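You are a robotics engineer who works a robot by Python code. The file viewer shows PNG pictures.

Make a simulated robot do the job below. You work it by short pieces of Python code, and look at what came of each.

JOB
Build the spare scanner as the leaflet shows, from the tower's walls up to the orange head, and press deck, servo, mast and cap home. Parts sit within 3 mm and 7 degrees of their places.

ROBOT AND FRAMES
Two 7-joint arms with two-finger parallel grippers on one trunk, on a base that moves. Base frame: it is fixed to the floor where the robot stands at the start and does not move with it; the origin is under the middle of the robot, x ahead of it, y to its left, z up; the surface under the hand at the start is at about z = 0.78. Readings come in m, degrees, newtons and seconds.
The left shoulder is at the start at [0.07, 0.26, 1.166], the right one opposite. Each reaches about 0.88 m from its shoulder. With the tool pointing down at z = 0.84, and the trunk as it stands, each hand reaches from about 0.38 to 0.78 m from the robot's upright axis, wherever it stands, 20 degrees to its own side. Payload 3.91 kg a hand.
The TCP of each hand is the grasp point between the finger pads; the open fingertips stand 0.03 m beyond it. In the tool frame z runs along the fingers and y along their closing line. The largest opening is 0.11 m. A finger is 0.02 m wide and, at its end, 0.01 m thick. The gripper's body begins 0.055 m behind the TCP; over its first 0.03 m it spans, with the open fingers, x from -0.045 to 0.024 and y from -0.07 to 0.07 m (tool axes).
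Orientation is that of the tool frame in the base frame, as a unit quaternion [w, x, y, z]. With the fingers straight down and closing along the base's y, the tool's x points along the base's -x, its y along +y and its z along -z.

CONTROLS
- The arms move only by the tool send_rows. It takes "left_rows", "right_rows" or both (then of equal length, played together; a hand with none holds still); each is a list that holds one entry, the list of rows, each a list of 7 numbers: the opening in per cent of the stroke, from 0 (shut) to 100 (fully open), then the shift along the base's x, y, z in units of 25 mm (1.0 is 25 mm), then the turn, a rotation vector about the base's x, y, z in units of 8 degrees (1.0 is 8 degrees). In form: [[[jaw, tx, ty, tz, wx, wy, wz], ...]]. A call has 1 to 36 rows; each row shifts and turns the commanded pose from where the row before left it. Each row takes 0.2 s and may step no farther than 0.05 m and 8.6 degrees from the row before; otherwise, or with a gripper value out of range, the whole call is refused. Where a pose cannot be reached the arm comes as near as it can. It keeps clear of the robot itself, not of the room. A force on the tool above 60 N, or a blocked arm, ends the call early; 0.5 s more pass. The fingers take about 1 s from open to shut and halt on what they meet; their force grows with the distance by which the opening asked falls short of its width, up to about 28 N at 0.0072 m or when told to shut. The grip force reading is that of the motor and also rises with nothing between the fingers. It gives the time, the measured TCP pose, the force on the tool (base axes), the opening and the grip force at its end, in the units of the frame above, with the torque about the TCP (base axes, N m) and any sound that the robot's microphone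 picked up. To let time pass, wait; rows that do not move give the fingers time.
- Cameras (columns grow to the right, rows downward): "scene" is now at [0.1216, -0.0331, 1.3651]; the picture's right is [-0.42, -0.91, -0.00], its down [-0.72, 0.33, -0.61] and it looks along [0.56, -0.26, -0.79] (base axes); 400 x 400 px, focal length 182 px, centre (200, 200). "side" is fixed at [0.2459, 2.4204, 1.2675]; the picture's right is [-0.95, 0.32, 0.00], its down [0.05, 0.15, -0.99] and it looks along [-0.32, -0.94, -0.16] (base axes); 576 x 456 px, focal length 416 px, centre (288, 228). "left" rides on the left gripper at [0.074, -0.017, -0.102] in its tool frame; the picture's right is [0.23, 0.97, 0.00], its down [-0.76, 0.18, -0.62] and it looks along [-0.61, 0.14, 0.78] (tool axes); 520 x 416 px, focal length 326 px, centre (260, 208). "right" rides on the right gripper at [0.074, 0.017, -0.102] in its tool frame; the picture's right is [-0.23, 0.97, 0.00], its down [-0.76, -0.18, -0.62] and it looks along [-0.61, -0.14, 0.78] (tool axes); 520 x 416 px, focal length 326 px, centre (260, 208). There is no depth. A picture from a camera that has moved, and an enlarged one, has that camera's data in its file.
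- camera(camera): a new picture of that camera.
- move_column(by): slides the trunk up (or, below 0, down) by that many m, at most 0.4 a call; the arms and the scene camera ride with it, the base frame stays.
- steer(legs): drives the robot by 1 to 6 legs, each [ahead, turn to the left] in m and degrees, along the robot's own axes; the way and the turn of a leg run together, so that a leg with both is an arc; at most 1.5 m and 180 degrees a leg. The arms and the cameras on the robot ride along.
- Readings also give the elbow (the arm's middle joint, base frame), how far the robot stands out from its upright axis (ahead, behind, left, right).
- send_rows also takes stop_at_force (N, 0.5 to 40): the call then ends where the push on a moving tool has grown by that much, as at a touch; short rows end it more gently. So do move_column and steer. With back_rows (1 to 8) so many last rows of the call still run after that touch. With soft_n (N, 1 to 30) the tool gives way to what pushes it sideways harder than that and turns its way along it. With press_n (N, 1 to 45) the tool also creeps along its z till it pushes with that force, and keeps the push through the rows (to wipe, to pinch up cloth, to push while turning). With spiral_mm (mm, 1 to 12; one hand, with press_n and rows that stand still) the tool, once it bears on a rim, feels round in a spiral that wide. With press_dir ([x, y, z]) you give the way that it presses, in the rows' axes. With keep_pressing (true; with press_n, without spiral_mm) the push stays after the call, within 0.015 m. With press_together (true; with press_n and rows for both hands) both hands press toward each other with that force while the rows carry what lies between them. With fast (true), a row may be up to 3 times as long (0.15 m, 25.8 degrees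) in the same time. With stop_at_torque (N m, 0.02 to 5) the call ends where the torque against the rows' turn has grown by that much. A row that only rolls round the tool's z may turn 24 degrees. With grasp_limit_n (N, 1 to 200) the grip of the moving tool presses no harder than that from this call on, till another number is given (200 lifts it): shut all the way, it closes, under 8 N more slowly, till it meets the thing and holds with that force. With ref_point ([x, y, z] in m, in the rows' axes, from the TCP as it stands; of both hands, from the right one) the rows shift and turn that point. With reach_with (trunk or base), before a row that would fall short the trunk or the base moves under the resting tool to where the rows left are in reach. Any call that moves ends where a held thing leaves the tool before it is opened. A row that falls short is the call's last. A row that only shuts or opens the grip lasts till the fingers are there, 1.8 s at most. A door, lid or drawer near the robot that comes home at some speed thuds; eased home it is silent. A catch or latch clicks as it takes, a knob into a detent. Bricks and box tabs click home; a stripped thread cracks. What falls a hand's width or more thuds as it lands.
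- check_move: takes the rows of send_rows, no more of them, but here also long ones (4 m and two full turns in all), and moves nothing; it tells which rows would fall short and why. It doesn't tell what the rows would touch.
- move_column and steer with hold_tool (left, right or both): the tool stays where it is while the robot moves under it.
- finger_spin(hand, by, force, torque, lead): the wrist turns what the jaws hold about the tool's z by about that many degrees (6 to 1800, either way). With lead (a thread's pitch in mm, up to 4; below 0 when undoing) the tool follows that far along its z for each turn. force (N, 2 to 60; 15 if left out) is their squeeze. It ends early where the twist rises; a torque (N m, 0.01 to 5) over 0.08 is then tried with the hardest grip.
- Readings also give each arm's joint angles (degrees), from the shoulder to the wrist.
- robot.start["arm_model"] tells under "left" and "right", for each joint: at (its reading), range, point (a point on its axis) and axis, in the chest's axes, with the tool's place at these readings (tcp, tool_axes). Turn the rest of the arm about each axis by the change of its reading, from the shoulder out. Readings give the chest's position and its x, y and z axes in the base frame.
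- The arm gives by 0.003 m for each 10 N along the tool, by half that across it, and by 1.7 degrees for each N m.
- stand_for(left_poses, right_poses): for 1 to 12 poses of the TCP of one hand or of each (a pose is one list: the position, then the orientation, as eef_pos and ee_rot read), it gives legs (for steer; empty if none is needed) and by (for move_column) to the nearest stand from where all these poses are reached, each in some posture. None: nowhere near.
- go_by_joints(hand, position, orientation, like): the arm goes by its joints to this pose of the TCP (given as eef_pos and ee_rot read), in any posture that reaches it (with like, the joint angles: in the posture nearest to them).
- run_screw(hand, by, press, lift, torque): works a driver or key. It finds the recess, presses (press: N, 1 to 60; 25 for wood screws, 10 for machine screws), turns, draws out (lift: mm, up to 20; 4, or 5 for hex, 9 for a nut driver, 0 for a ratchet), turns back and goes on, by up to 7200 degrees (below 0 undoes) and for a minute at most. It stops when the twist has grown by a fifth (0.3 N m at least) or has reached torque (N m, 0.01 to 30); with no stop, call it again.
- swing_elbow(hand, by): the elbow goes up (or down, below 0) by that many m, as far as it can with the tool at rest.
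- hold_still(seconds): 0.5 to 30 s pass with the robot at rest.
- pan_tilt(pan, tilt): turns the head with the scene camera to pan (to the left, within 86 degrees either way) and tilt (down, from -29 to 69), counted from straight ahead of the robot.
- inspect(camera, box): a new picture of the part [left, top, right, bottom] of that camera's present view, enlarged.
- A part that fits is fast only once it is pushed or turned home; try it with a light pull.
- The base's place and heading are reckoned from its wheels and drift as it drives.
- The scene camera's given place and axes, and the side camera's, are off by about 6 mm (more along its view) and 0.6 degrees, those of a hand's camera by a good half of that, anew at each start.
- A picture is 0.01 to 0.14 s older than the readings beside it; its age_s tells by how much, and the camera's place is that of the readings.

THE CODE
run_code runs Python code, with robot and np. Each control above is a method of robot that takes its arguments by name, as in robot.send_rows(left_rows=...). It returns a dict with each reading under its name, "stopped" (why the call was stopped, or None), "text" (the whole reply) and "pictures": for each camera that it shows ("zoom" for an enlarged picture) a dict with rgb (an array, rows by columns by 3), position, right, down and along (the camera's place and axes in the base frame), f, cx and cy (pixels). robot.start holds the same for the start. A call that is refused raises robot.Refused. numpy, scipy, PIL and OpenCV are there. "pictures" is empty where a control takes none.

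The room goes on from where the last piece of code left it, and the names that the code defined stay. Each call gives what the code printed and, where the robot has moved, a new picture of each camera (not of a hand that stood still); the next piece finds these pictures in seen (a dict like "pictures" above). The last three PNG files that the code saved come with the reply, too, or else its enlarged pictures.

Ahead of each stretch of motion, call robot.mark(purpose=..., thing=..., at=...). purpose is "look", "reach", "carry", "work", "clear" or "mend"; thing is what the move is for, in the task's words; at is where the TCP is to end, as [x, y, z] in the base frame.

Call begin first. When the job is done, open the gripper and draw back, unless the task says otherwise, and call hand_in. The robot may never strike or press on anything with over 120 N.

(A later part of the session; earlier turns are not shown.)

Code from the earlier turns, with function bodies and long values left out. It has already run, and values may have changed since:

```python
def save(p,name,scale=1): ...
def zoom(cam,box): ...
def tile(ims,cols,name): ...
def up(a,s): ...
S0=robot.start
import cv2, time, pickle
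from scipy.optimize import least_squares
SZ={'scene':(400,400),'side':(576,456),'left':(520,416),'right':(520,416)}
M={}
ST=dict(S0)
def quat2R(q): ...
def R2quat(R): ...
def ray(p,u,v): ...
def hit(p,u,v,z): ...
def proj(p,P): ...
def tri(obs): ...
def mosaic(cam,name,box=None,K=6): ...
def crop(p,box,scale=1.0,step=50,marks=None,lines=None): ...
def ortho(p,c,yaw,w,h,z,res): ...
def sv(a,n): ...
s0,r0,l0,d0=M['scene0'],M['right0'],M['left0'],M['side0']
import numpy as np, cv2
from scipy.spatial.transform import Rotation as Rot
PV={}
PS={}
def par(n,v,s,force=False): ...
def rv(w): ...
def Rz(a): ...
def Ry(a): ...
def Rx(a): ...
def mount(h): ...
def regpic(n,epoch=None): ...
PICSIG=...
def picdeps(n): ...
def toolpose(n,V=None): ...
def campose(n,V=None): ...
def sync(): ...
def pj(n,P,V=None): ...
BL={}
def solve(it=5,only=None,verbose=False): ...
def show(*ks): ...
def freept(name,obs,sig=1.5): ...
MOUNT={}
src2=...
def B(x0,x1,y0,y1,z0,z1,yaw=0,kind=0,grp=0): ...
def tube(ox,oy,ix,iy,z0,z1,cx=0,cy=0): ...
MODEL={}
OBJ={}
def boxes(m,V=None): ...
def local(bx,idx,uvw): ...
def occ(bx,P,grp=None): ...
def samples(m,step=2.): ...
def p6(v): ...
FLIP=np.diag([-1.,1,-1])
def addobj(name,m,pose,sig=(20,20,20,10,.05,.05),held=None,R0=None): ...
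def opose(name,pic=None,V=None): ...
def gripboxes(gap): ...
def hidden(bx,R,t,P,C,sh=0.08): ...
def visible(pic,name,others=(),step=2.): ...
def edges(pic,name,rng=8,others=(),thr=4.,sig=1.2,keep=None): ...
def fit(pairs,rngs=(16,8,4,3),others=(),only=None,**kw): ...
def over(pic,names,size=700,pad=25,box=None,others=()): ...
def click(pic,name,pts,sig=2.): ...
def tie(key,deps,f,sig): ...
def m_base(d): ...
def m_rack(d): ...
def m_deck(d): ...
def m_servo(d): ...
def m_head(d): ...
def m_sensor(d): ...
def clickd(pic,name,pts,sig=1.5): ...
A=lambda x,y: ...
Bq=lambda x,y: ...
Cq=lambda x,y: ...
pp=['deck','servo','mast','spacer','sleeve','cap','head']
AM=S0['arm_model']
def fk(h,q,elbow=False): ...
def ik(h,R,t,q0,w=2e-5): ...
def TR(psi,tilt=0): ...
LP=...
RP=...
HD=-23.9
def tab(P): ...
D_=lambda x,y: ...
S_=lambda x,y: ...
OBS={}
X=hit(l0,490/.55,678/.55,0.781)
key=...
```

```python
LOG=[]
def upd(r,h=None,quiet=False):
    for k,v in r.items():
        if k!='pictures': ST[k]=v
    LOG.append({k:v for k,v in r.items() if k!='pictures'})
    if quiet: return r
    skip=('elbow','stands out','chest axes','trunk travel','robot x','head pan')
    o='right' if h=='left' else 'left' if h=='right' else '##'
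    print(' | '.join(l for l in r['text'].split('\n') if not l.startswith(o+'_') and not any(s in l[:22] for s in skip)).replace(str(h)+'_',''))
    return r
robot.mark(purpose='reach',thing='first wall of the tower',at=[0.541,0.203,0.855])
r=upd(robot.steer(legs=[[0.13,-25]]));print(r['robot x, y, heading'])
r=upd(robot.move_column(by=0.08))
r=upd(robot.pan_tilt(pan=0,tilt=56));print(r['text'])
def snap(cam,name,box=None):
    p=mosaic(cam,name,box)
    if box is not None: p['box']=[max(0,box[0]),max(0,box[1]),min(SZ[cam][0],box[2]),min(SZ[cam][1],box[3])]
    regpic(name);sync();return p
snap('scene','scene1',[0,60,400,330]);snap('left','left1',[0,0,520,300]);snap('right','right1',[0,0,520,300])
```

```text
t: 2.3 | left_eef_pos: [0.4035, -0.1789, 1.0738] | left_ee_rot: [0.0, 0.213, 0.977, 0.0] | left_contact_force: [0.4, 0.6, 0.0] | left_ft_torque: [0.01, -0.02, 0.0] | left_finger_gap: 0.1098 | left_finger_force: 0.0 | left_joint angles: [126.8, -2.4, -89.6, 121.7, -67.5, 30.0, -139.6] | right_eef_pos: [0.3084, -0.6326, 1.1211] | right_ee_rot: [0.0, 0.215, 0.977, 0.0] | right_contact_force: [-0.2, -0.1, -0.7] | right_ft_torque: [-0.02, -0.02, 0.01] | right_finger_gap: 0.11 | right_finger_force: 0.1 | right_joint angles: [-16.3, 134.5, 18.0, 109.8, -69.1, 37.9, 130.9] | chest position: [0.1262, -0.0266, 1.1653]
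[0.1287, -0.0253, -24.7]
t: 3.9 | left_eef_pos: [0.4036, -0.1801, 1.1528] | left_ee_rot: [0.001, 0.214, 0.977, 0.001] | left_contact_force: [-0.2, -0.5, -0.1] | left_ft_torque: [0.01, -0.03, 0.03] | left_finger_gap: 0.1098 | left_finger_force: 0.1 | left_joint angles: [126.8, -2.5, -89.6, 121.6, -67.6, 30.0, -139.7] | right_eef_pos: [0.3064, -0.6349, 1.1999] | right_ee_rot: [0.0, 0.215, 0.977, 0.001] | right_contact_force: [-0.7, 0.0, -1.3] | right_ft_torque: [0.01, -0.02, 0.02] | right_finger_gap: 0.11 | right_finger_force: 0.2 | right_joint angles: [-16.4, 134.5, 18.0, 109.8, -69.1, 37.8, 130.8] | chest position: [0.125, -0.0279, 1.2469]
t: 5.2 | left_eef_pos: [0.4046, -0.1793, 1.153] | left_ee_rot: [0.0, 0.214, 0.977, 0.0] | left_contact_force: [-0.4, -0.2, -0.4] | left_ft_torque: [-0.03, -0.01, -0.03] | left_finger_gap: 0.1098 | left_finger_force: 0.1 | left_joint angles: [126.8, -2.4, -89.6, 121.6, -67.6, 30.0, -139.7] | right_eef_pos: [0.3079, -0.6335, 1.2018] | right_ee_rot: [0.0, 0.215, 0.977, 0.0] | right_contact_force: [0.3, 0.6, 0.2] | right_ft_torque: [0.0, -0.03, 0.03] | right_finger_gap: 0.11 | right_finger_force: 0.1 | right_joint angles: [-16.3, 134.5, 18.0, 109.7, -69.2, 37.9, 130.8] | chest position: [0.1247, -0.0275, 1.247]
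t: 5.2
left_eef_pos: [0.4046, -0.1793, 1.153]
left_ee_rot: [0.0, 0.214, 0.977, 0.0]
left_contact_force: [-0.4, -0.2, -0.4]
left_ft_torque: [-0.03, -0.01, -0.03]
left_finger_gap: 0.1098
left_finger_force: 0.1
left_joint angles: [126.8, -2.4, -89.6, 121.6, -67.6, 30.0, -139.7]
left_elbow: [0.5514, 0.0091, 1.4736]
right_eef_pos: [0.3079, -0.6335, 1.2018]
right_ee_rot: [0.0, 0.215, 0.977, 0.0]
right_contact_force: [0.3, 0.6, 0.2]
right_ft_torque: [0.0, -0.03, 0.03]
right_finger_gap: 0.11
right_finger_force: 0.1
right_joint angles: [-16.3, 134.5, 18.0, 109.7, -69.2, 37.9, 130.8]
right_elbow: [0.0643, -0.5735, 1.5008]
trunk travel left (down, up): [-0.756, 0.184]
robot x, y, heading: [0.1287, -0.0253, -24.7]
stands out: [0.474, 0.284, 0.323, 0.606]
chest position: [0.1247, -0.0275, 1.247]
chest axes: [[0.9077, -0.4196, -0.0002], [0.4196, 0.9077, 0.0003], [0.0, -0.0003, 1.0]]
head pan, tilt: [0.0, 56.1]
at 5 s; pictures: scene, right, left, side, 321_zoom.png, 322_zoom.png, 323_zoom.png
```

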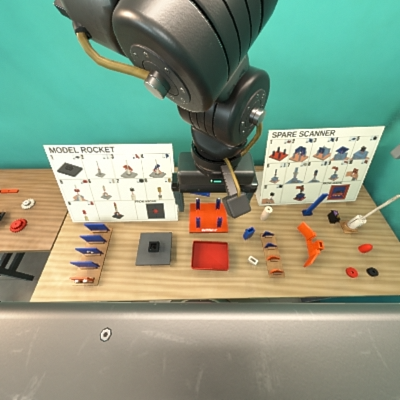

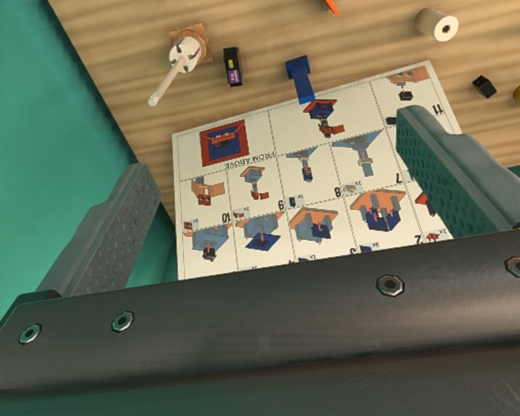

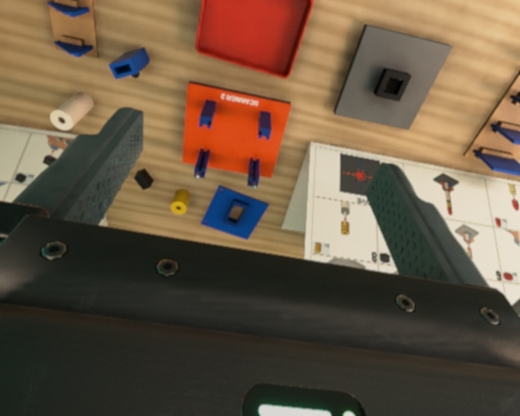

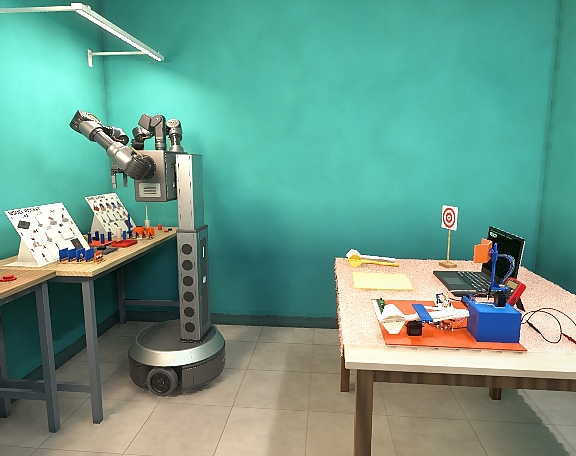

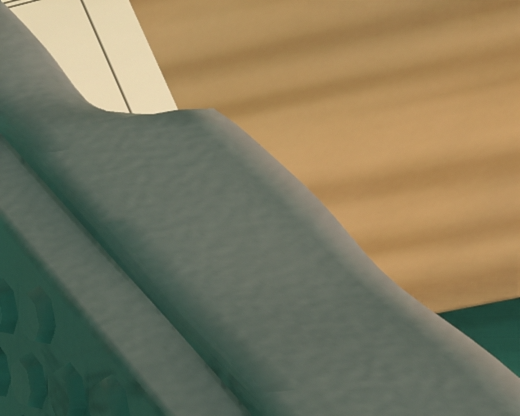

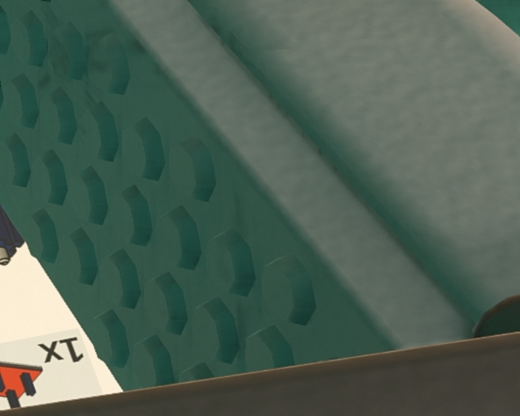

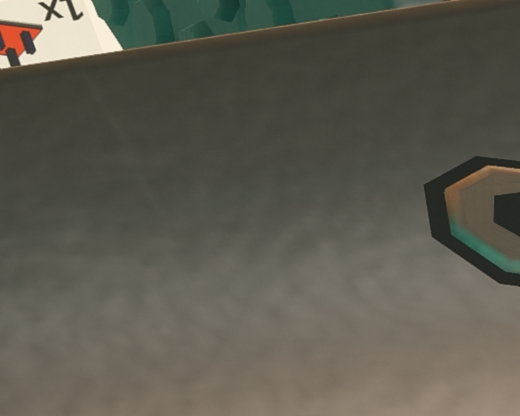

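```python
PS['ep_A'][:]=[10,10,1]
PICSIG.update(left=[.7,.7,.7,.1,.1,.1],right=[.7,.7,.7,.1,.1,.1])
def tieread(n):
    p=M[n];h=p['cam'];Rr=quat2R(p['st'][h+'_ee_rot']);tr=np.array(p['st'][h+'_eef_pos'])
    def f(V):
        e=V['pic_'+n];mp,mR=MOUNT[h];R=p['R0']@mR.T;t=p['p0']-R@mp+e[:3]/1000;E=rv(e[3:])@R@Rr.T
        return np.r_[(t-tr)*1000/.7,np.degrees([E[2,1],E[0,2],E[1,0]])/.1]
    tie('read_'+n,['pic_'+n],f,1)
for n in('left0','right0','left1','right1'): tieread(n)
def snap(cam,name,box=None):
    p=mosaic(cam,name,box)
    if box is not None: p['box']=[max(0,box[0]),max(0,box[1]),min(SZ[cam][0],box[2]),min(SZ[cam][1],box[3])]
    regpic(name)
    if cam in MOUNT: tieread(name)
    sync();return p
s1,l1,r1=M['scene1'],M['left1'],M['right1']
tile([over('scene1',['base'],450),over('scene1',['w1','w2','w3','w4','sensor'],450),over('scene1',['head','servo','mast'],450),over('left1',['base','deck'],450),over('right1',['servo','mast'],450),over('right1',['cap'],450)],3,'a.png')
sv(np.rot90(crop(r1,[1020,350,2760,1700],0.85,0),2),'b.png')
sv(np.rot90(crop(r1,[1150,650,1550,1050],2.2,0),2),'c.png')
```

```text
Traceback (most recent call last):
  File "code16", line 18, in <module>
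    tile([over('scene1',['base'],450),over('scene1',['w1','w2','w3','w4','sensor'],450),over('scene1',['head','servo','mast'],450),over('left1',['base','deck'],450),over('right1',['servo','mast'],450),over('right1',['cap'],450)],3,'a.png')
          ~~~~^^^^^^^^^^^^^^^^^^^^^^^
ValueError: zero-size array to reduction operation minimum which has no identity
at 5 s; pictures: none, as the robot has not moved
```

```python
exec(src2[src2.index('def visible'):src2.index('def edges')].replace("[B(45,105,-45,45,-135,-75)]","[B(60,100,*((-38,4) if hd=='left' else (-4,38)),-130,-88)]").replace("P,C,-3)","P,C,0)"))
def over(pic,names,size=700,pad=25,box=None,others=()):
    L=[];Q=[]
    for n in names:
        I,U,q,tg=visible(pic,n,list(names)+list(others),1.);Q.append(q)
        if len(q)==0: Q.append(pj(pic,opose(n,pic)[1])+np.array([[-100,-100],[100,100]]))
        L+=[(a-t*1.2,a+t*1.2) for a,t in zip(q,tg)]
    if box is None:
        Q=np.vstack(Q);box=[*(Q.min(0)-pad),*(Q.max(0)+pad)]
    sc=size/max(box[2]-box[0],box[3]-box[1])
    return crop(M[pic],box,sc,50 if sc>1 else 100,lines=L)
tile([over('scene1',['base'],450),over('scene1',['w1','w2','w3','w4','sensor'],450),over('scene1',['head','servo','mast'],450),over('left1',['base','deck'],450),over('right1',['servo','mast'],450),over('right1',['cap'],450)],3,'a.png')
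sv(np.rot90(crop(r1,[1020,350,2760,1700],0.85,0),2),'b.png')
sv(np.rot90(crop(r1,[1150,650,1550,1050],2.2,0),2),'c.png')
```

```text
at 5 s; pictures: a.png, b.png, c.png
```

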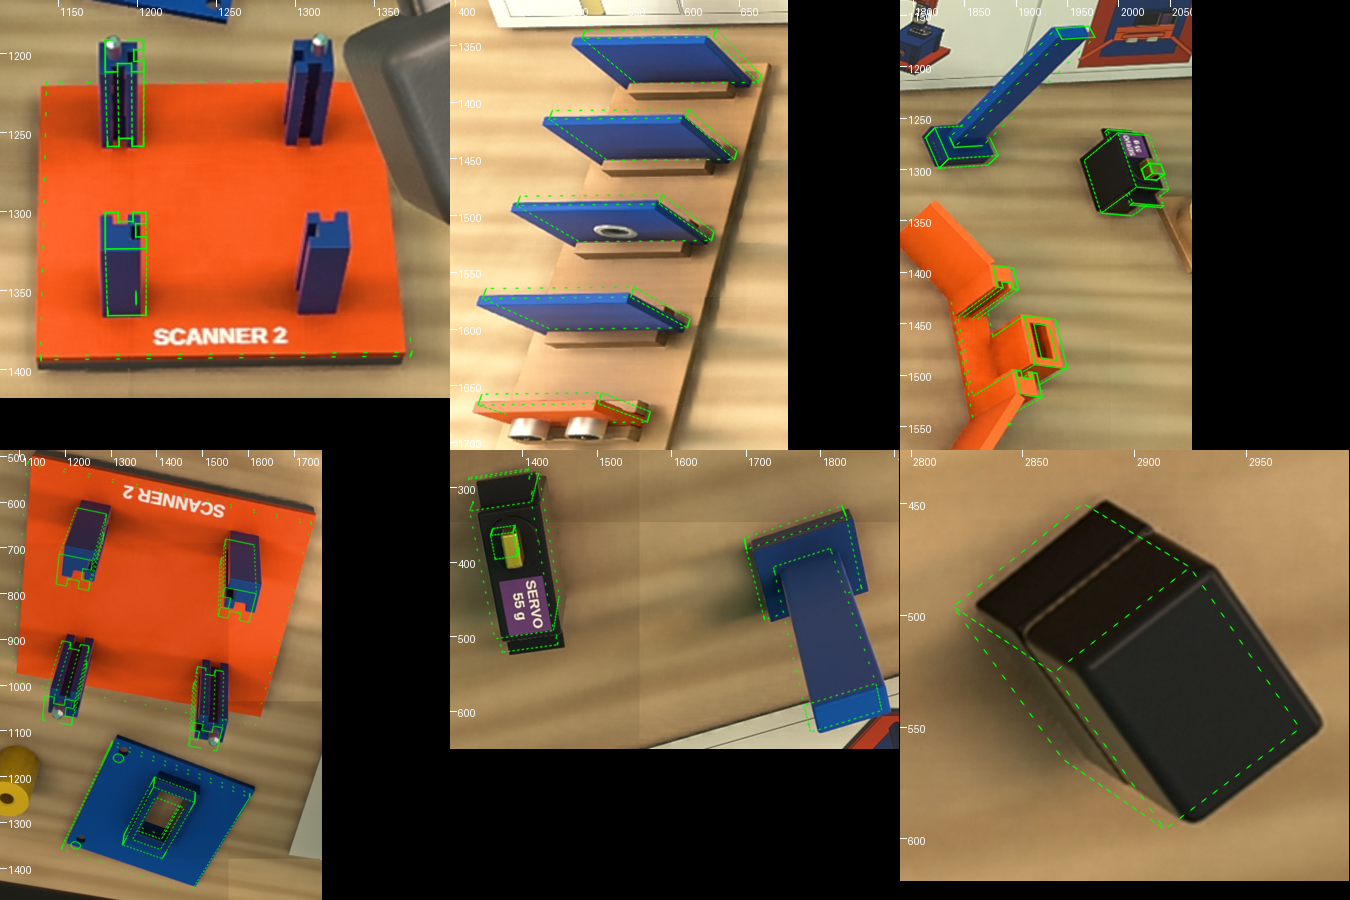

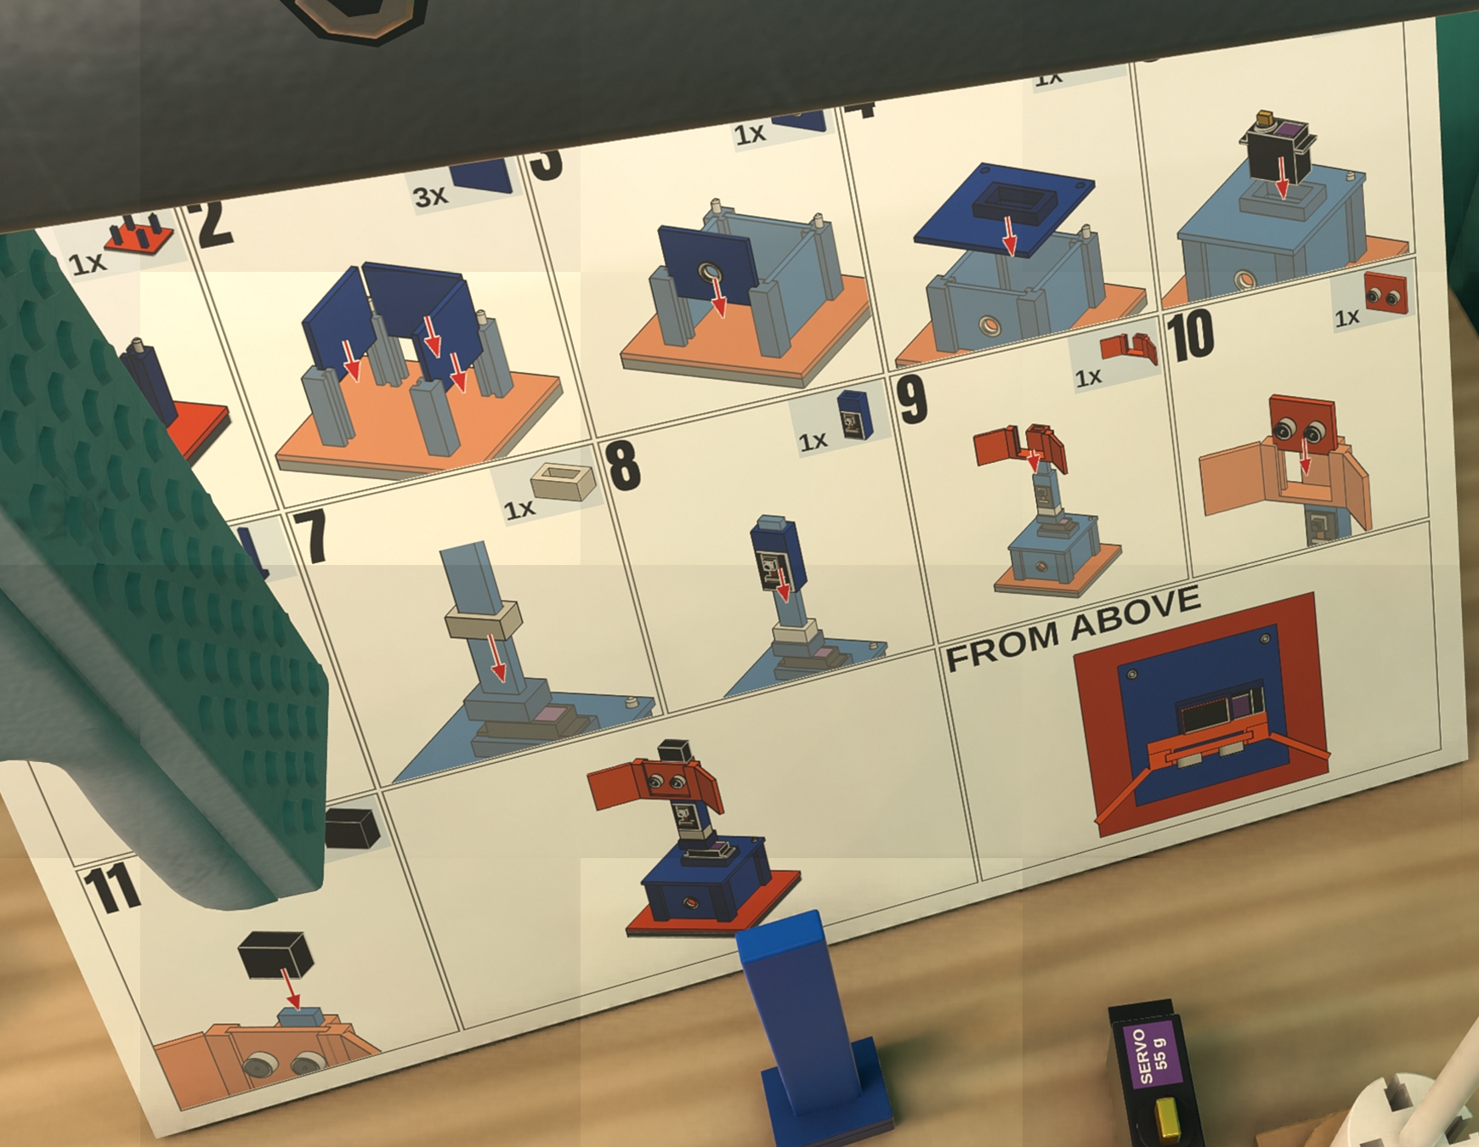

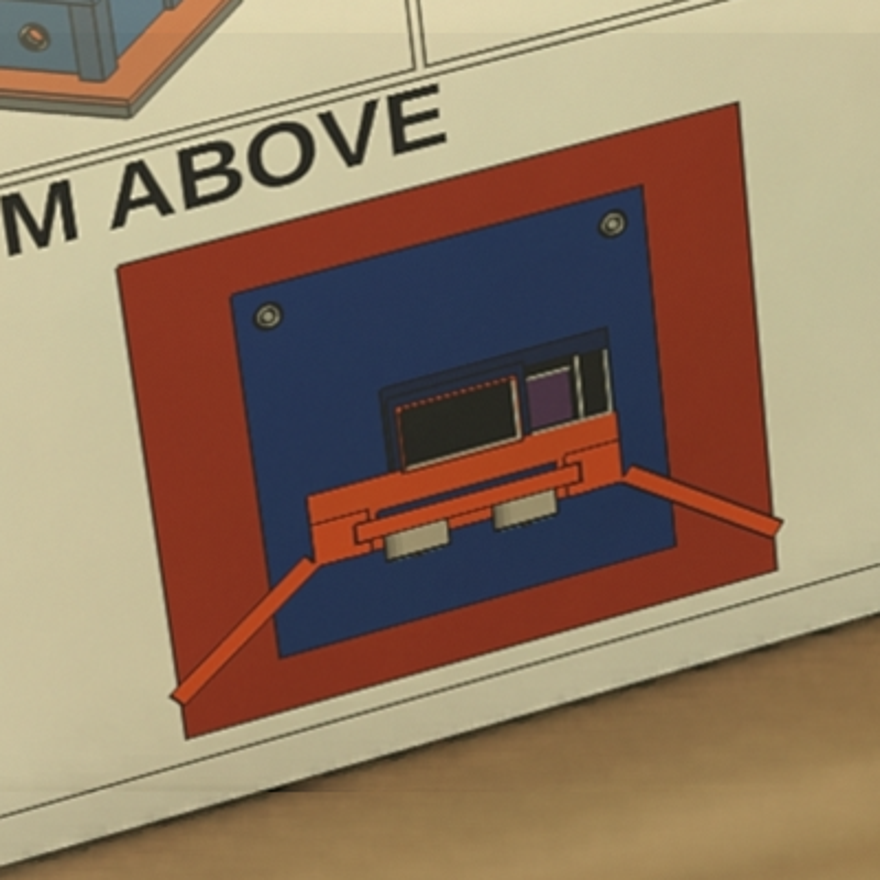

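```python
def coarse(pic,q,tg,R_=30):
    p=M[pic];nr=np.stack([-tg[:,1],tg[:,0]],1)
    x0,y0=np.maximum(q.min(0)-R_-8,0).astype(int);x1,y1=(q.max(0)+R_+8).astype(int)
    a=cv2.GaussianBlur(p['rgb'][y0:y1,x0:x1].astype(np.float32),(0,0),1.5)
    gx=cv2.Sobel(a,-1,1,0)/8;gy=cv2.Sobel(a,-1,0,1)/8;s=np.arange(-R_,R_+1);sc=np.zeros((len(s),len(s)))
    for qq,n in zip(q,nr):
        X=np.clip(int(qq[0])-x0+s,0,a.shape[1]-1);Y=np.clip(int(qq[1])-y0+s,0,a.shape[0]-1);ix=np.ix_(Y,X)
        sc+=np.sqrt(np.linalg.norm(gx[ix]*n[0]+gy[ix]*n[1],axis=2))
    j,i=np.unravel_index(sc.argmax(),sc.shape);return np.array([s[i],s[j]])
e_src=src2[src2.index('def edges'):src2.index('def fit')].replace("keep=None)","keep=None,sh=0)").replace("    nr=np.stack([-tg","    if sh: q=q+coarse(pic,q,tg,sh)\n    nr=np.stack([-tg")
exec(e_src)
def fit(pairs,rngs=(6,4,3),others=(),only=None,sh=30,quiet=False,**kw):
    for i,rg in enumerate(rngs):
        for pic,name in pairs:
            hand=M[pic]['cam'] in MOUNT
            edges(pic,name,rg if hand else max(2,rg/2),list(others)+[n for p_,n in pairs if p_==pic],sh=(sh if hand else sh//3) if i==0 else 0,**kw)
            if i==0 and sh and ('e',name,pic) in BL: BL[('e',name,pic)]['c']=30
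        if i==0 and sh:
            solve(3,only)
            for pic,name in pairs:
                if ('e',name,pic) in BL: BL[('e',name,pic)]['c']=1.5
        solve(4,only)
    o=[]
    for pic,name in pairs:
        b=BL.get(('e',name,pic))
        if b and len(b['q']): r=b['f'](PV);o.append('%s/%s n%d m%.2f in%.2f'%(pic,name,len(r),np.median(abs(r)),np.mean(abs(r)<1.5)))
    if not quiet: print('; '.join(o))
def m_servo(d):
    L,W,H,TL,tz,tt,sx,sw,sh,TW,sl=d
    return [B(-L/2,L/2,-W/2,W/2,-H,0),B(-TL/2,TL/2,-TW/2,TW/2,-tz-tt,-tz),B(sx-sl/2,sx+sl/2,-sw/2,sw/2,1,sh,grp=1)]
MODEL['servo']=m_servo;par('dim_servo',[39.5,19.5,37,54,8,2.5,-10,6,9,19,10],[1,1,3,2,2,.7,1,1,2,1,1],True)
for k in [k for k in BL if k[0]=='pt']: BL.pop(k)
for k in [k for k in BL if k[0]=='c' and k[1]!='head']: BL.pop(k)
t0=time.time()
ALL=['base','w1','w2','w3','w4','sensor']+pp
fit([('scene1',n) for n in ALL if n not in('deck','cap')]+[('left1',n) for n in('base','deck','cap','sleeve')]+[('right1',n) for n in('servo','mast','cap')],others=['rack'])
fit([('scene0',n) for n in ('servo','head')]+[('left1',n) for n in('w3','w4')]+[('side0',n) for n in('mast','sleeve')],others=['rack'],sh=0)
print(time.time()-t0)
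show(*[k for k in PV if k[:2] in('ca','o_','di','ta','ep','pi')])
tile([crop(l1,[760,600,960,950],2.5),crop(l1,[2140,920,2400,1270],2.5),crop(r1,[740,920,1000,1270],2.5),crop(r1,[2300,600,2500,950],2.5)],2,'a.png')
```

```text
scene1/base n248 m0.25 in1.00; scene1/w1 n62 m0.11 in1.00; scene1/w2 n62 m0.12 in0.97; scene1/w3 n64 m0.06 in0.98; scene1/w4 n64 m0.10 in1.00; scene1/sensor n54 m0.24 in1.00; scene1/servo n159 m0.31 in0.86; scene1/mast n148 m0.23 in0.99; scene1/spacer n131 m0.18 in0.98; scene1/sleeve n134 m0.18 in1.00; scene1/head n246 m0.19 in0.98; left1/base n570 m0.47 in0.92; left1/deck n323 m0.32 in0.87; left1/cap n95 m0.51 in0.82; left1/sleeve n135 m0.30 in1.00; right1/servo n150 m0.40 in0.91; right1/mast n128 m0.28 in0.98; right1/cap n90 m0.53 in0.98
scene0/servo n149 m0.32 in0.90; scene0/head n261 m0.17 in0.99; left1/w3 n27 m0.09 in1.00; left1/w4 n43 m0.18 in1.00; side0/mast n139 m0.21 in0.95; side0/sleeve n113 m0.24 in0.99
7.793104410171509
cal_scene [-0.41 -2.55 -5.32 -0.59 -0.2  -0.19] +- [1.6  1.61 1.95 0.09 0.1  0.11]
pic_scene0 [-0.1   0.02  0.02  0.01 -0.   -0.01] +- [0.62 0.61 0.53 0.07 0.08 0.08]
ep_A [-1.63  0.26  0.29] +- [0.8  0.83 0.06]
cal_side [ 0.28 -2.68 -4.28 -0.04 -0.22 -0.09] +- [4.16 3.15 4.13 0.05 0.1  0.12]
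pic_side0 [0. 0. 0. 0. 0. 0.] +- [0.01 0.01 0.01 0.   0.   0.  ]
cal_left [-0.19  1.21 -3.41  0.04 -0.2  -0.05] +- [1.49 1.5  1.86 0.07 0.1  0.1 ]
pic_left0 [-0.79  0.04 -0.83  0.    0.08 -0.06] +- [0.41 0.41 0.37 0.06 0.06 0.06]
cal_right [-1.04 -1.1   3.84 -0.16 -0.32 -0.16] +- [1.54 1.61 1.97 0.06 0.09 0.1 ]
pic_right0 [ 0.28  0.7   0.32 -0.13 -0.09 -0.03] +- [0.42 0.41 0.36 0.06 0.05 0.06]
dim_base [149.8  130.2   39.99  15.68  59.84   5.66   4.02  42.    11.     0.  ] +- [0.17 0.18 0.03 0.04 0.15 0.12 0.16 0.   0.   0.  ]
dim_wall [70.3   4.65 59.02] +- [0.21 0.05 2.  ]
dim_rack [ 80.  -20.  200.   56.    6.   10.    5.6  45. ] +- [3. 3. 3. 0. 0. 0. 0. 0.]
o_base [ 540.33 -251.51  794.86 -113.64    0.01   -0.01] +- [1.6  1.56 1.84 0.12 0.04 0.04]
o_w1 [ 538.66  206.98  844.05 -113.55    0.08    0.05] +- [1.73 1.66 1.8  0.17 0.17 0.19]
o_w2 [ 579.84  188.96  844.15 -113.59    0.07    0.08] +- [1.72 1.67 1.81 0.18 0.17 0.21]
o_w3 [ 620.97  170.89  844.24 -113.58    0.04    0.01] +- [1.72 1.68 1.82 0.2  0.17 0.19]
o_w4 [ 662.19  152.97  844.23 -113.56    0.01    0.02] +- [1.72 1.69 1.84 0.18 0.17 0.2 ]
o_rack [ 498.7   218.64  787.74 -114.      0.      0.  ] +- [20.   20.   20.   10.    0.05  0.05]
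dim_deck [99.63  4.38 55.57 29.54 40.86 20.78 10.91  9.98 41.94  3.33] +- [0.16 0.18 0.27 0.18 0.33 0.25 0.18 0.17 0.12 0.11]
dim_servo [39.08 19.57 36.99 53.67  8.28  2.13 -9.92  4.93  9.88 18.7   9.64] +- [0.13 0.1  0.21 0.17 0.22 0.32 0.17 0.19 0.36 0.19 0.29]
dim_mast [ 19.57   7.49 125.78  33.73  23.74  13.07] +- [0.11 0.09 0.25 0.11 0.12 0.21]
dim_spacer [29.89 17.82 20.51  8.4  13.19] +- [0.22 0.29 0.43 0.33 0.46]
dim_sleeve [29.61 17.83 20.59  8.64 61.14] +- [0.16 0.09 0.24 0.15 0.29]
dim_cap [27.01 15.5  23.08] +- [0.12 0.06 0.17]
dim_head [ 29.41  17.62  20.67   8.57  39.3   24.66  38.29 -21.95  11.44  51.36   5.36   3.74   4.36  36.18  46.18   1.66] +- [0.37 0.32 0.71 0.46 0.5  0.19 0.25 0.25 0.26 0.45 0.42 0.53 0.71 1.99 1.26 1.9 ]
dim_sensor [55.49  4.83 46.99] +- [0.36 0.13 3.  ]
table [779.59] +- [1.88]
o_deck [ 703.89 -294.03  783.98  143.07   -0.     -0.  ] +- [1.66 1.68 1.88 0.15 0.03 0.03]
o_servo [ 329.17 -705.62  816.6   -30.09    0.      0.  ] +- [1.89 1.6  1.88 0.19 0.03 0.03]
o_mast [ 391.65 -634.15  918.45 -109.99    0.01   -0.01] +- [1.82 1.57 1.85 0.21 0.03 0.03]
o_spacer [ 320.79 -320.96  792.78 -151.91    0.     -0.  ] +- [1.61 1.51 1.91 0.6  0.03 0.03]
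o_sleeve [ 406.96 -353.73  840.74   92.4     0.     -0.  ] +- [1.62 1.52 1.84 0.23 0.03 0.03]
o_cap [ 590.11 -423.44  802.64 -168.9    -0.01    0.  ] +- [1.68 1.6  1.87 0.19 0.03 0.03]
o_head [ 264.26 -559.75  779.6   147.7    -0.      0.  ] +- [1.75 1.6  1.88 0.23 0.03 0.03]
o_sensor [ 497.34  224.91  831.51 -113.59    0.02   -0.17] +- [1.74 1.66 1.8  0.22 0.24 0.25]
pic_scene1 [ 0.12 -0.02  0.03  0.01  0.02  0.02] +- [0.63 0.61 0.52 0.07 0.08 0.08]
pic_left1 [ 1.33  0.01 -0.16  0.   -0.13 -0.05] +- [0.41 0.41 0.36 0.06 0.06 0.06]
pic_right1 [ 0.6   0.59  0.32 -0.02  0.07  0.12] +- [0.42 0.41 0.36 0.06 0.05 0.06]
at 5 s; pictures: a.png
```

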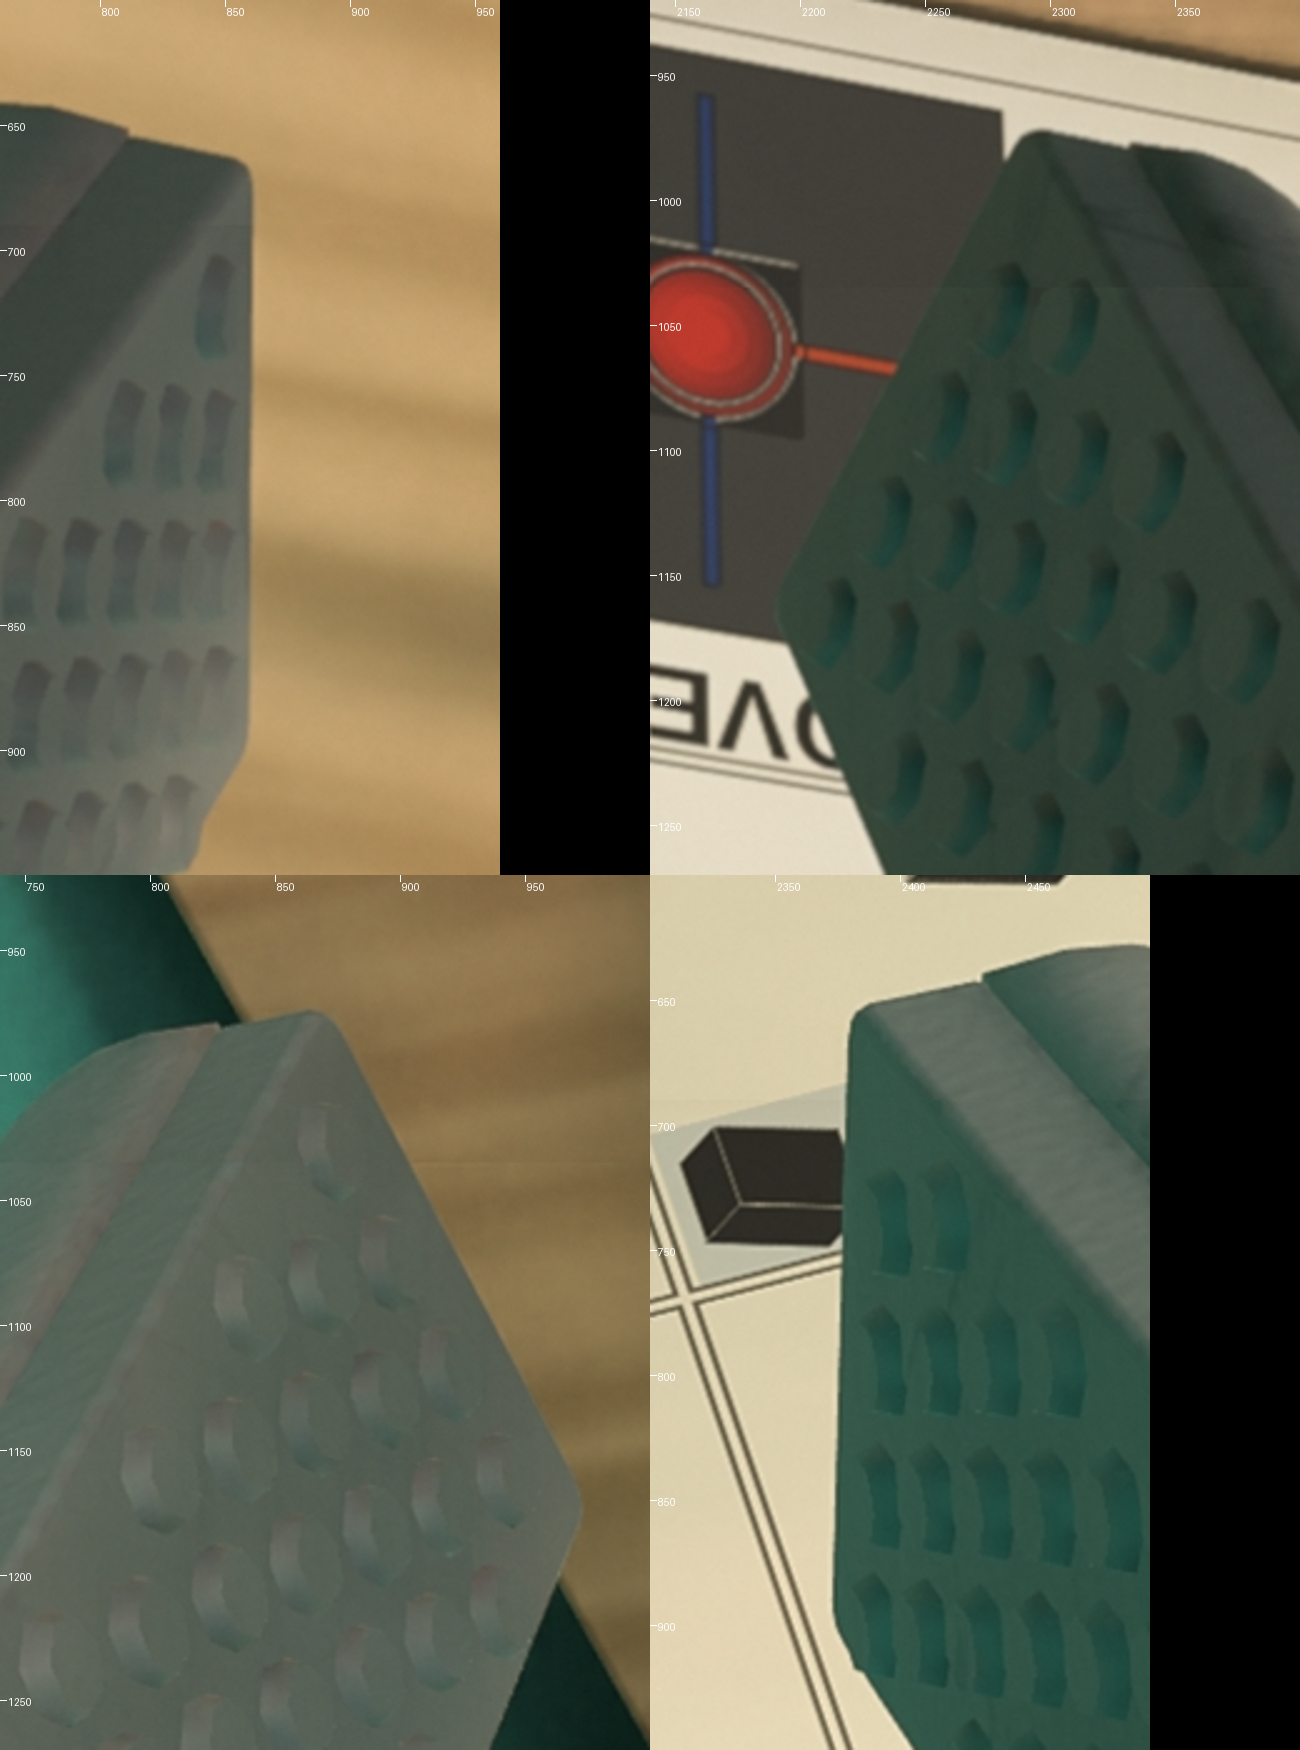

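```python
par('fing',[10,29.8,0],[1,.4,.3])
FP={'left':[(1,-1,861.6,664.8),(-1,-1,859.6,900),(1,1,2291.2,970.4),(-1,1,2188.8,1161.2)],'right':[(1,-1,870.4,972.4),(-1,-1,974.8,1173.2),(1,1,2380,653.6),(-1,1,2372.8,900)]}
for h in FP:
    def f(V,h=h):
        a=np.array(FP[h]);w,z,dl=V['fing'];R,t=toolpose(h+'1',V)
        X=np.stack([a[:,0]*w,a[:,1]*(M[h+'1']['st'][h+'_finger_gap']*500+dl),np.full(4,z)],1)/1000
        return (pj(h+'1',X@R.T+t,V)-a[:,2:]).ravel()
    tie('fing'+h,['fing','cal_'+h],f,2.)
solve(6)
for h in FP: print(BL[('t','fing'+h)]['f'](PV)*2)
show('fing','cal_left','cal_right','cal_scene','table','o_base','o_w1','o_w4')
src3=r'''
from scipy.ndimage import uniform_filter1d
CMD={}
def setcmd(h,R=None,t=None,jaw=None):
    o=CMD.get(h,{})
    CMD[h]=dict(R=quat2R(ST[h+'_ee_rot']) if R is None else R,t=np.array(ST[h+'_eef_pos']) if t is None else np.array(t),jaw=o.get('jaw',100.) if jaw is None else jaw)
def jw(mm): return float(np.clip(mm/1.1,0,100))
def plan(h,wps,v=0.04,w=8.0,blend=2.0,ramp=2.0,nmin=1):
    # wps: (position, rotation vector in degrees from the waypoint before or a matrix or None, jaw)
    c=CMD[h];T=[c['t']];Rs=[c['R']];J=[c['jaw']];W=[];d=[]
    for t,R,j in wps:
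        if R is None: r=np.zeros(3)
        elif np.ndim(R)==2: r=np.degrees(Rot.from_matrix(R@Rs[-1].T).as_rotvec())
        else: r=np.array(R,float)
        t=T[-1] if t is None else np.array(t,float)
        d.append(max(np.linalg.norm(t-T[-1])/v,np.linalg.norm(r)/w,0.05));W.append(r);T.append(t);Rs.append(rv(r)@Rs[-1]);J.append(J[-1] if j is None else j)
    s=np.r_[0,np.cumsum(d)];ds=0.02;bl=blend if len(wps)>1 else 0;g=np.arange(-bl/2-ds,s[-1]+bl/2+2*ds,ds)
    al=[np.clip((g-s[i])/d[i],0,1) for i in range(len(d))]
    if bl: al=[uniform_filter1d(a,int(bl/ds)|1,mode='nearest') for a in al]
    L=g[-1]-g[0];n=max(nmin,int(np.ceil(L+min(ramp,L))));k=np.arange(n)+.5
    sp=np.minimum(1,np.minimum(k,n-k)/max(ramp,.01));u=g[0]+np.cumsum(sp)/sp.sum()*L
    out=[]
    for x in u:
        a=[np.interp(x,g,q) for q in al];R=Rs[0]
        for ai,r in zip(a,W): R=rv(ai*r)@R
        out.append((T[0]+sum(ai*(T[i+1]-T[i]) for i,ai in enumerate(a)),R,J[0]+sum(ai*(J[i+1]-J[i]) for i,ai in enumerate(a))))
    out[-1]=(T[-1],Rs[-1],J[-1])
    return out
def torows(h,path):
    c=CMD[h];t,R=c['t'],c['R'];rows=[]
    for t2,R2,j in path:
        rows.append([float(np.clip(j,0,100)),*map(float,(t2-t)/.025),*map(float,np.degrees(Rot.from_matrix(R2@R.T).as_rotvec())/8)]);t,R=t2,R2
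    return rows
def err(h):
    return (np.array(ST[h+'_eef_pos'])-CMD[h]['t'])*1000,np.degrees(Rot.from_matrix(quat2R(ST[h+'_ee_rot'])@CMD[h]['R'].T).as_rotvec())
def run(h,path,still=0,**kw):
    path=list(path)+[path[-1]]*still;assert len(path)<=36,len(path)
    r=robot.send_rows(**{h+'_rows':[torows(h,path)]},**kw);upd(r,h)
    setcmd(h,path[-1][1],path[-1][0],path[-1][2]);LOG[-1]['cmd']={k:dict(v) for k,v in CMD.items()}
    print('   cmd',CMD[h]['t'],'read-cmd',*[np.round(e,2) for e in err(h)],'STOPPED: %s'%r['stopped'] if r['stopped'] else '')
    return r
def chk(h,path): print(len(path),robot.check_move(**{h+'_rows':[torows(h,path)]})['text'])
def go(h,wps,v=0.04,w=8.0,blend=2.0,ramp=2.0,nmin=1,still=0,**kw): return run(h,plan(h,wps,v,w,blend,ramp,nmin),still,**kw)
def grip(h,jaw,n=1,**kw): return run(h,[(CMD[h]['t'],CMD[h]['R'],jaw)]*n,**kw)
def opos(n,loc=(0,0,0)):
    R,t=opose(n);return t+R@np.array(loc,float)/1000
def oyaw(n): return PV['o_'+n][3]
UP=np.array([0,0,.001])
'''
exec(src3)
for h in MOUNT:
    R,t=toolpose(h+'1');print(h,t,np.degrees(Rot.from_matrix(R@FLIP).as_rotvec()));setcmd(h,TR(-24.78),t,100.)
g=opos('w4',(0,0,8));psi=oyaw('w4')
path=plan('left',[(g+65*UP,TR(psi),jw(24))])
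chk('left',path)
```

```text
[ 0.274   0.2491  0.5275 -0.2357 -0.4506 -0.6018 -0.0849  0.6664]
[-0.2399  1.0108 -0.4319 -0.782  -0.1722 -0.66    0.2844  0.636 ]
fing [ 9.6  29.79  0.15] +- [0.08 0.39 0.27]
cal_left [-1.1   1.56 -2.34  0.02 -0.29 -0.01] +- [0.23 0.33 0.8  0.07 0.07 0.05]
cal_right [-2.69 -0.19  4.48 -0.16 -0.36 -0.12] +- [0.19 0.31 0.77 0.06 0.06 0.05]
cal_scene [-0.11 -3.2  -4.31 -0.57 -0.13 -0.15] +- [0.8  0.88 0.99 0.09 0.08 0.08]
table [779.07] +- [0.94]
o_base [ 541.02 -253.35  794.3  -113.71   -0.     -0.01] +- [0.58 0.46 0.89 0.07 0.04 0.04]
o_w1 [ 539.93  205.28  843.39 -113.63    0.05    0.04] +- [0.81 0.75 0.92 0.14 0.16 0.19]
o_w4 [ 663.45  151.11  843.51 -113.64   -0.01   -0.02] +- [0.83 0.72 0.93 0.15 0.17 0.2 ]
left [ 0.4032 -0.1797  1.1537] [  0.0134   0.0017 -24.7378]
right [ 0.3066 -0.6339  1.2015] [  0.0162  -0.0608 -24.7831]
15 left hand would fall short: row 6, 7, 8, 9, 10, 11, 12, 13, 14, 15 (row 6: joint 5, 7 at its end (1 is at the shoulder); short by 0.038 m and 7.0 degrees; another posture of the arm reaches the last pose; with reach_with the robot looks for a place from which the rows are in reach)
at 5 s; pictures: scene, side
```

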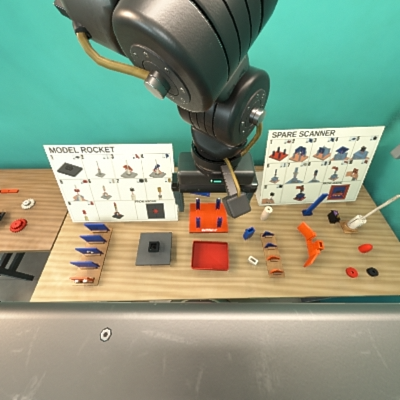

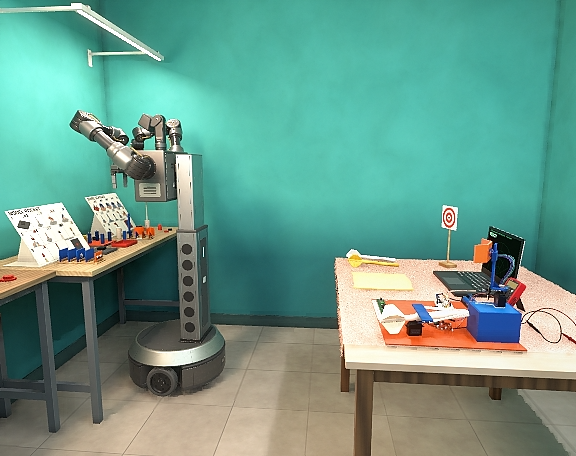

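```python
def ok(h,path):
    t=robot.check_move(**{h+'_rows':[torows(h,path)]})['text'];print(len(path),t);return 'short' not in t.replace('no row would fall short','').replace('none would fall short','')
g=opos('w1',(0,0,10));psi=oyaw('w1')+180
path=plan('left',[(g+110*UP,TR(psi),jw(24)),(g+40*UP,None,None)])
if ok('left',path):
    robot.mark(purpose='reach',thing='first plain wall',at=list(map(float,g)))
    run('left',path)
    snap('left','L2',[0,0,520,290])
    fit([('L2',n) for n in('w1','w2','w3','sensor')],others=['rack'],sh=40)
    show('cal_left','o_w1','pic_L2','dim_wall','table')
    R,t=toolpose('L2');print((t-CMD['left']['t'])*1000,np.degrees(Rot.from_matrix(R@CMD['left']['R'].T).as_rotvec()))
    sv(over('L2',['w1','w2','w3','sensor'],1400,others=['rack']),'a.png')
```

```text
18 left hand would fall short: row 7, 8, 9, 10, 11, 12, 13, 14, 15 (row 7: joint 3, 4 at its end (1 is at the shoulder); short by 0.038 m and 8.0 degrees; another posture of the arm reaches the last pose; with reach_with the robot looks for a place from which the rows are in reach)
at 5 s; pictures: scene, side
```

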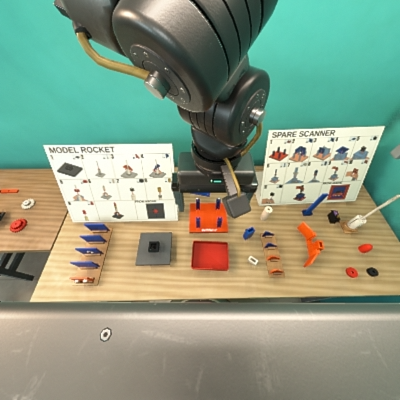

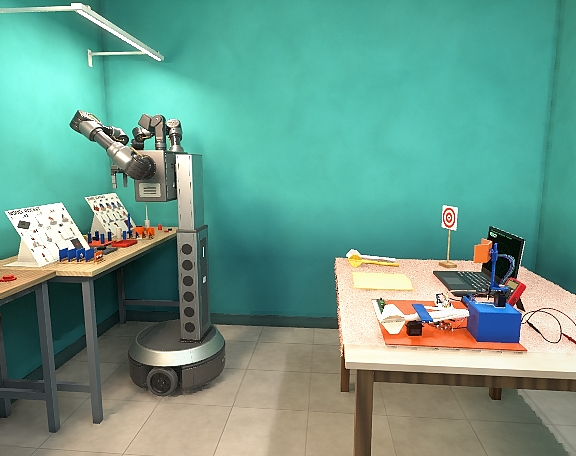

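```python
def W(a,b,z): return Rz(-113.9)@np.array([a,b,z])
robot.mark(purpose='reach',thing='first plain wall',at=list(map(float,g)))
upd(robot.move_column(by=0.07),'left')
for h in MOUNT: CMD[h]['t']=CMD[h]['t']+70*UP;print(err(h))
path=plan('left',[(W(-0.24,0.47,0.99),[0,0,62],jw(50)),(g+65*UP,TR(psi),jw(24)),(g+40*UP,None,None)],blend=2.5)
ok('left',path)
print(np.array([tab(p[0]) for p in path]))
```

```text
t: 6.7 | eef_pos: [0.4032, -0.1792, 1.2229] | ee_rot: [0.001, 0.214, 0.977, 0.001] | contact_force: [0.3, 0.5, -0.1] | ft_torque: [-0.02, 0.01, 0.04] | finger_gap: 0.1098 | finger_force: 0.1 | joint angles: [126.8, -2.5, -89.7, 121.7, -67.5, 29.9, -139.6] | chest position: [0.1252, -0.0274, 1.3167]
(array([-0.0136,  0.5028, -0.7604]), array([ 0.0873, -0.1365,  0.0703]))
(array([ 1.7083, -0.1931, -1.4738]), array([ 0.    ,  0.    , -0.0415]))
19 every row is in reach
[[ 0.001  0.441  1.223]
 [-0.004  0.442  1.219]
 [-0.02   0.444  1.204]
 [-0.045  0.447  1.179]
 [-0.073  0.45   1.152]
 [-0.1    0.453  1.125]
 [-0.128  0.457  1.099]
 [-0.155  0.46   1.072]
 [-0.183  0.463  1.045]
 [-0.211  0.466  1.019]
 [-0.24   0.465  0.995]
 [-0.271  0.458  0.977]
 [-0.305  0.447  0.962]
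 [-0.338  0.435  0.948]
 [-0.372  0.423  0.933]
 [-0.395  0.415  0.914]
 [-0.406  0.411  0.9  ]
 [-0.406  0.41   0.894]
 [-0.406  0.41   0.893]]
at 7 s; pictures: scene, right, left, side
```

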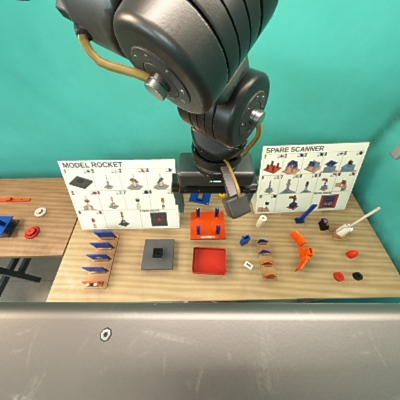

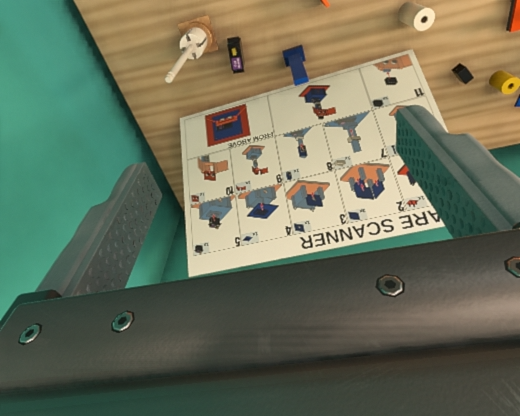

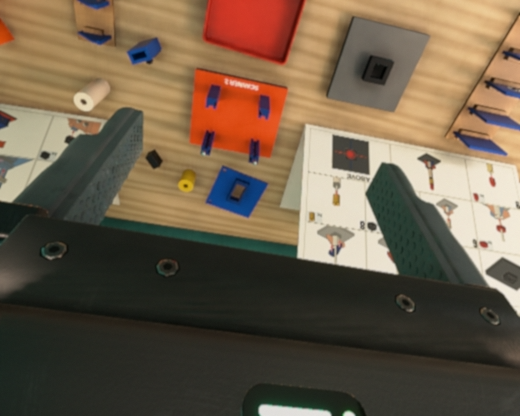

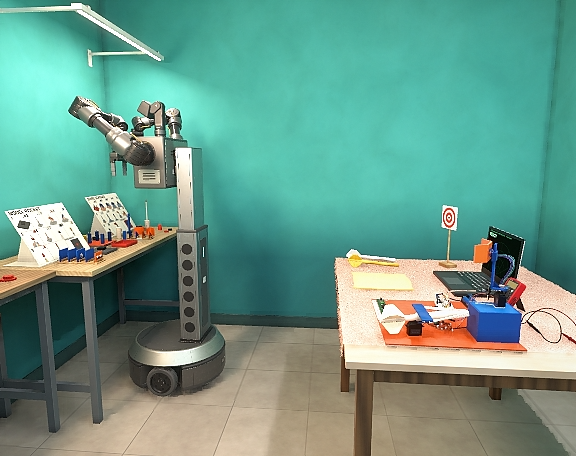

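```python
def ok(h,path):
    t=robot.check_move(**{h+'_rows':[torows(h,path)]})['text']
    if 'every row is in reach' not in t: print(len(path),t);return False
    return True
def vs(n):
    h=M[n]['cam'];R,t=toolpose(n);c=M[n].get('cmd',CMD[h]);print('vis-cmd',np.round((t-c['t'])*1000,2),np.round(np.degrees(Rot.from_matrix(R@c['R'].T).as_rotvec()),2))
_snap=snap
def snap(cam,name,box=None):
    p=_snap(cam,name,box)
    if cam in CMD: p['cmd']=dict(CMD[cam])
    return p
snap('left','L1',[0,0,520,240]);fit([('L1',n) for n in('base','deck','w3','w4','sleeve')],others=['rack'])
run('left',path)
snap('left','L2',[0,0,520,290])
fit([('L2',n) for n in('w1','w2','w3','sensor')],others=['rack'],sh=40)
show('cal_left','o_w1','pic_L2','dim_wall','table');vs('L1');vs('L2')
sv(over('L2',['w1','w2','w3','sensor'],1400,others=['rack']),'a.png')
```

```text
L1/base n569 m0.43 in0.94; L1/deck n343 m0.35 in0.93; L1/w3 n49 m0.14 in1.00; L1/w4 n62 m0.13 in1.00; L1/sleeve n135 m0.26 in0.99
t: 11.0 | eef_pos: [0.5398, 0.2055, 0.892] | ee_rot: [-0.001, -0.547, 0.837, 0.002] | contact_force: [-0.2, -1.2, 0.3] | ft_torque: [0.0, 0.04, 0.0] | finger_gap: 0.023 | finger_force: 0.0 | joint angles: [80.2, 65.6, -123.7, 132.9, -58.8, -30.6, -119.1] | left joints allow a turn about the tool's z of: [50.0, -290.0] | chest position: [0.1254, -0.0271, 1.3163]
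   cmd [0.5399 0.2053 0.8934] read-cmd [-0.14  0.22 -1.39] [ 0.13  0.22 -0.04] 
L2/w1 n58 m0.81 in0.97; L2/w2 n59 m0.41 in0.86; L2/w3 n48 m0.20 in0.96; L2/sensor n36 m0.24 in0.92
cal_left [-1.13  1.76 -2.58  0.09 -0.28 -0.01] +- [0.18 0.3  0.67 0.05 0.06 0.04]
o_w1 [ 539.57  205.43  843.71 -113.59    0.17   -0.03] +- [0.42 0.45 0.78 0.06 0.12 0.09]
pic_L2 [ 0.25  0.02 -0.65 -0.02 -0.01 -0.02] +- [0.4  0.41 0.32 0.06 0.06 0.05]
dim_wall [70.48  4.73 59.01] +- [0.11 0.02 2.  ]
table [779.21] +- [0.87]
vis-cmd [-0.4   0.05 -0.8 ] [ 0.07 -0.01  0.03]
vis-cmd [ 0.12  0.23 -0.92] [ 0.11  0.22 -0.11]
at 11 s; pictures: scene, left, side, a.png
```

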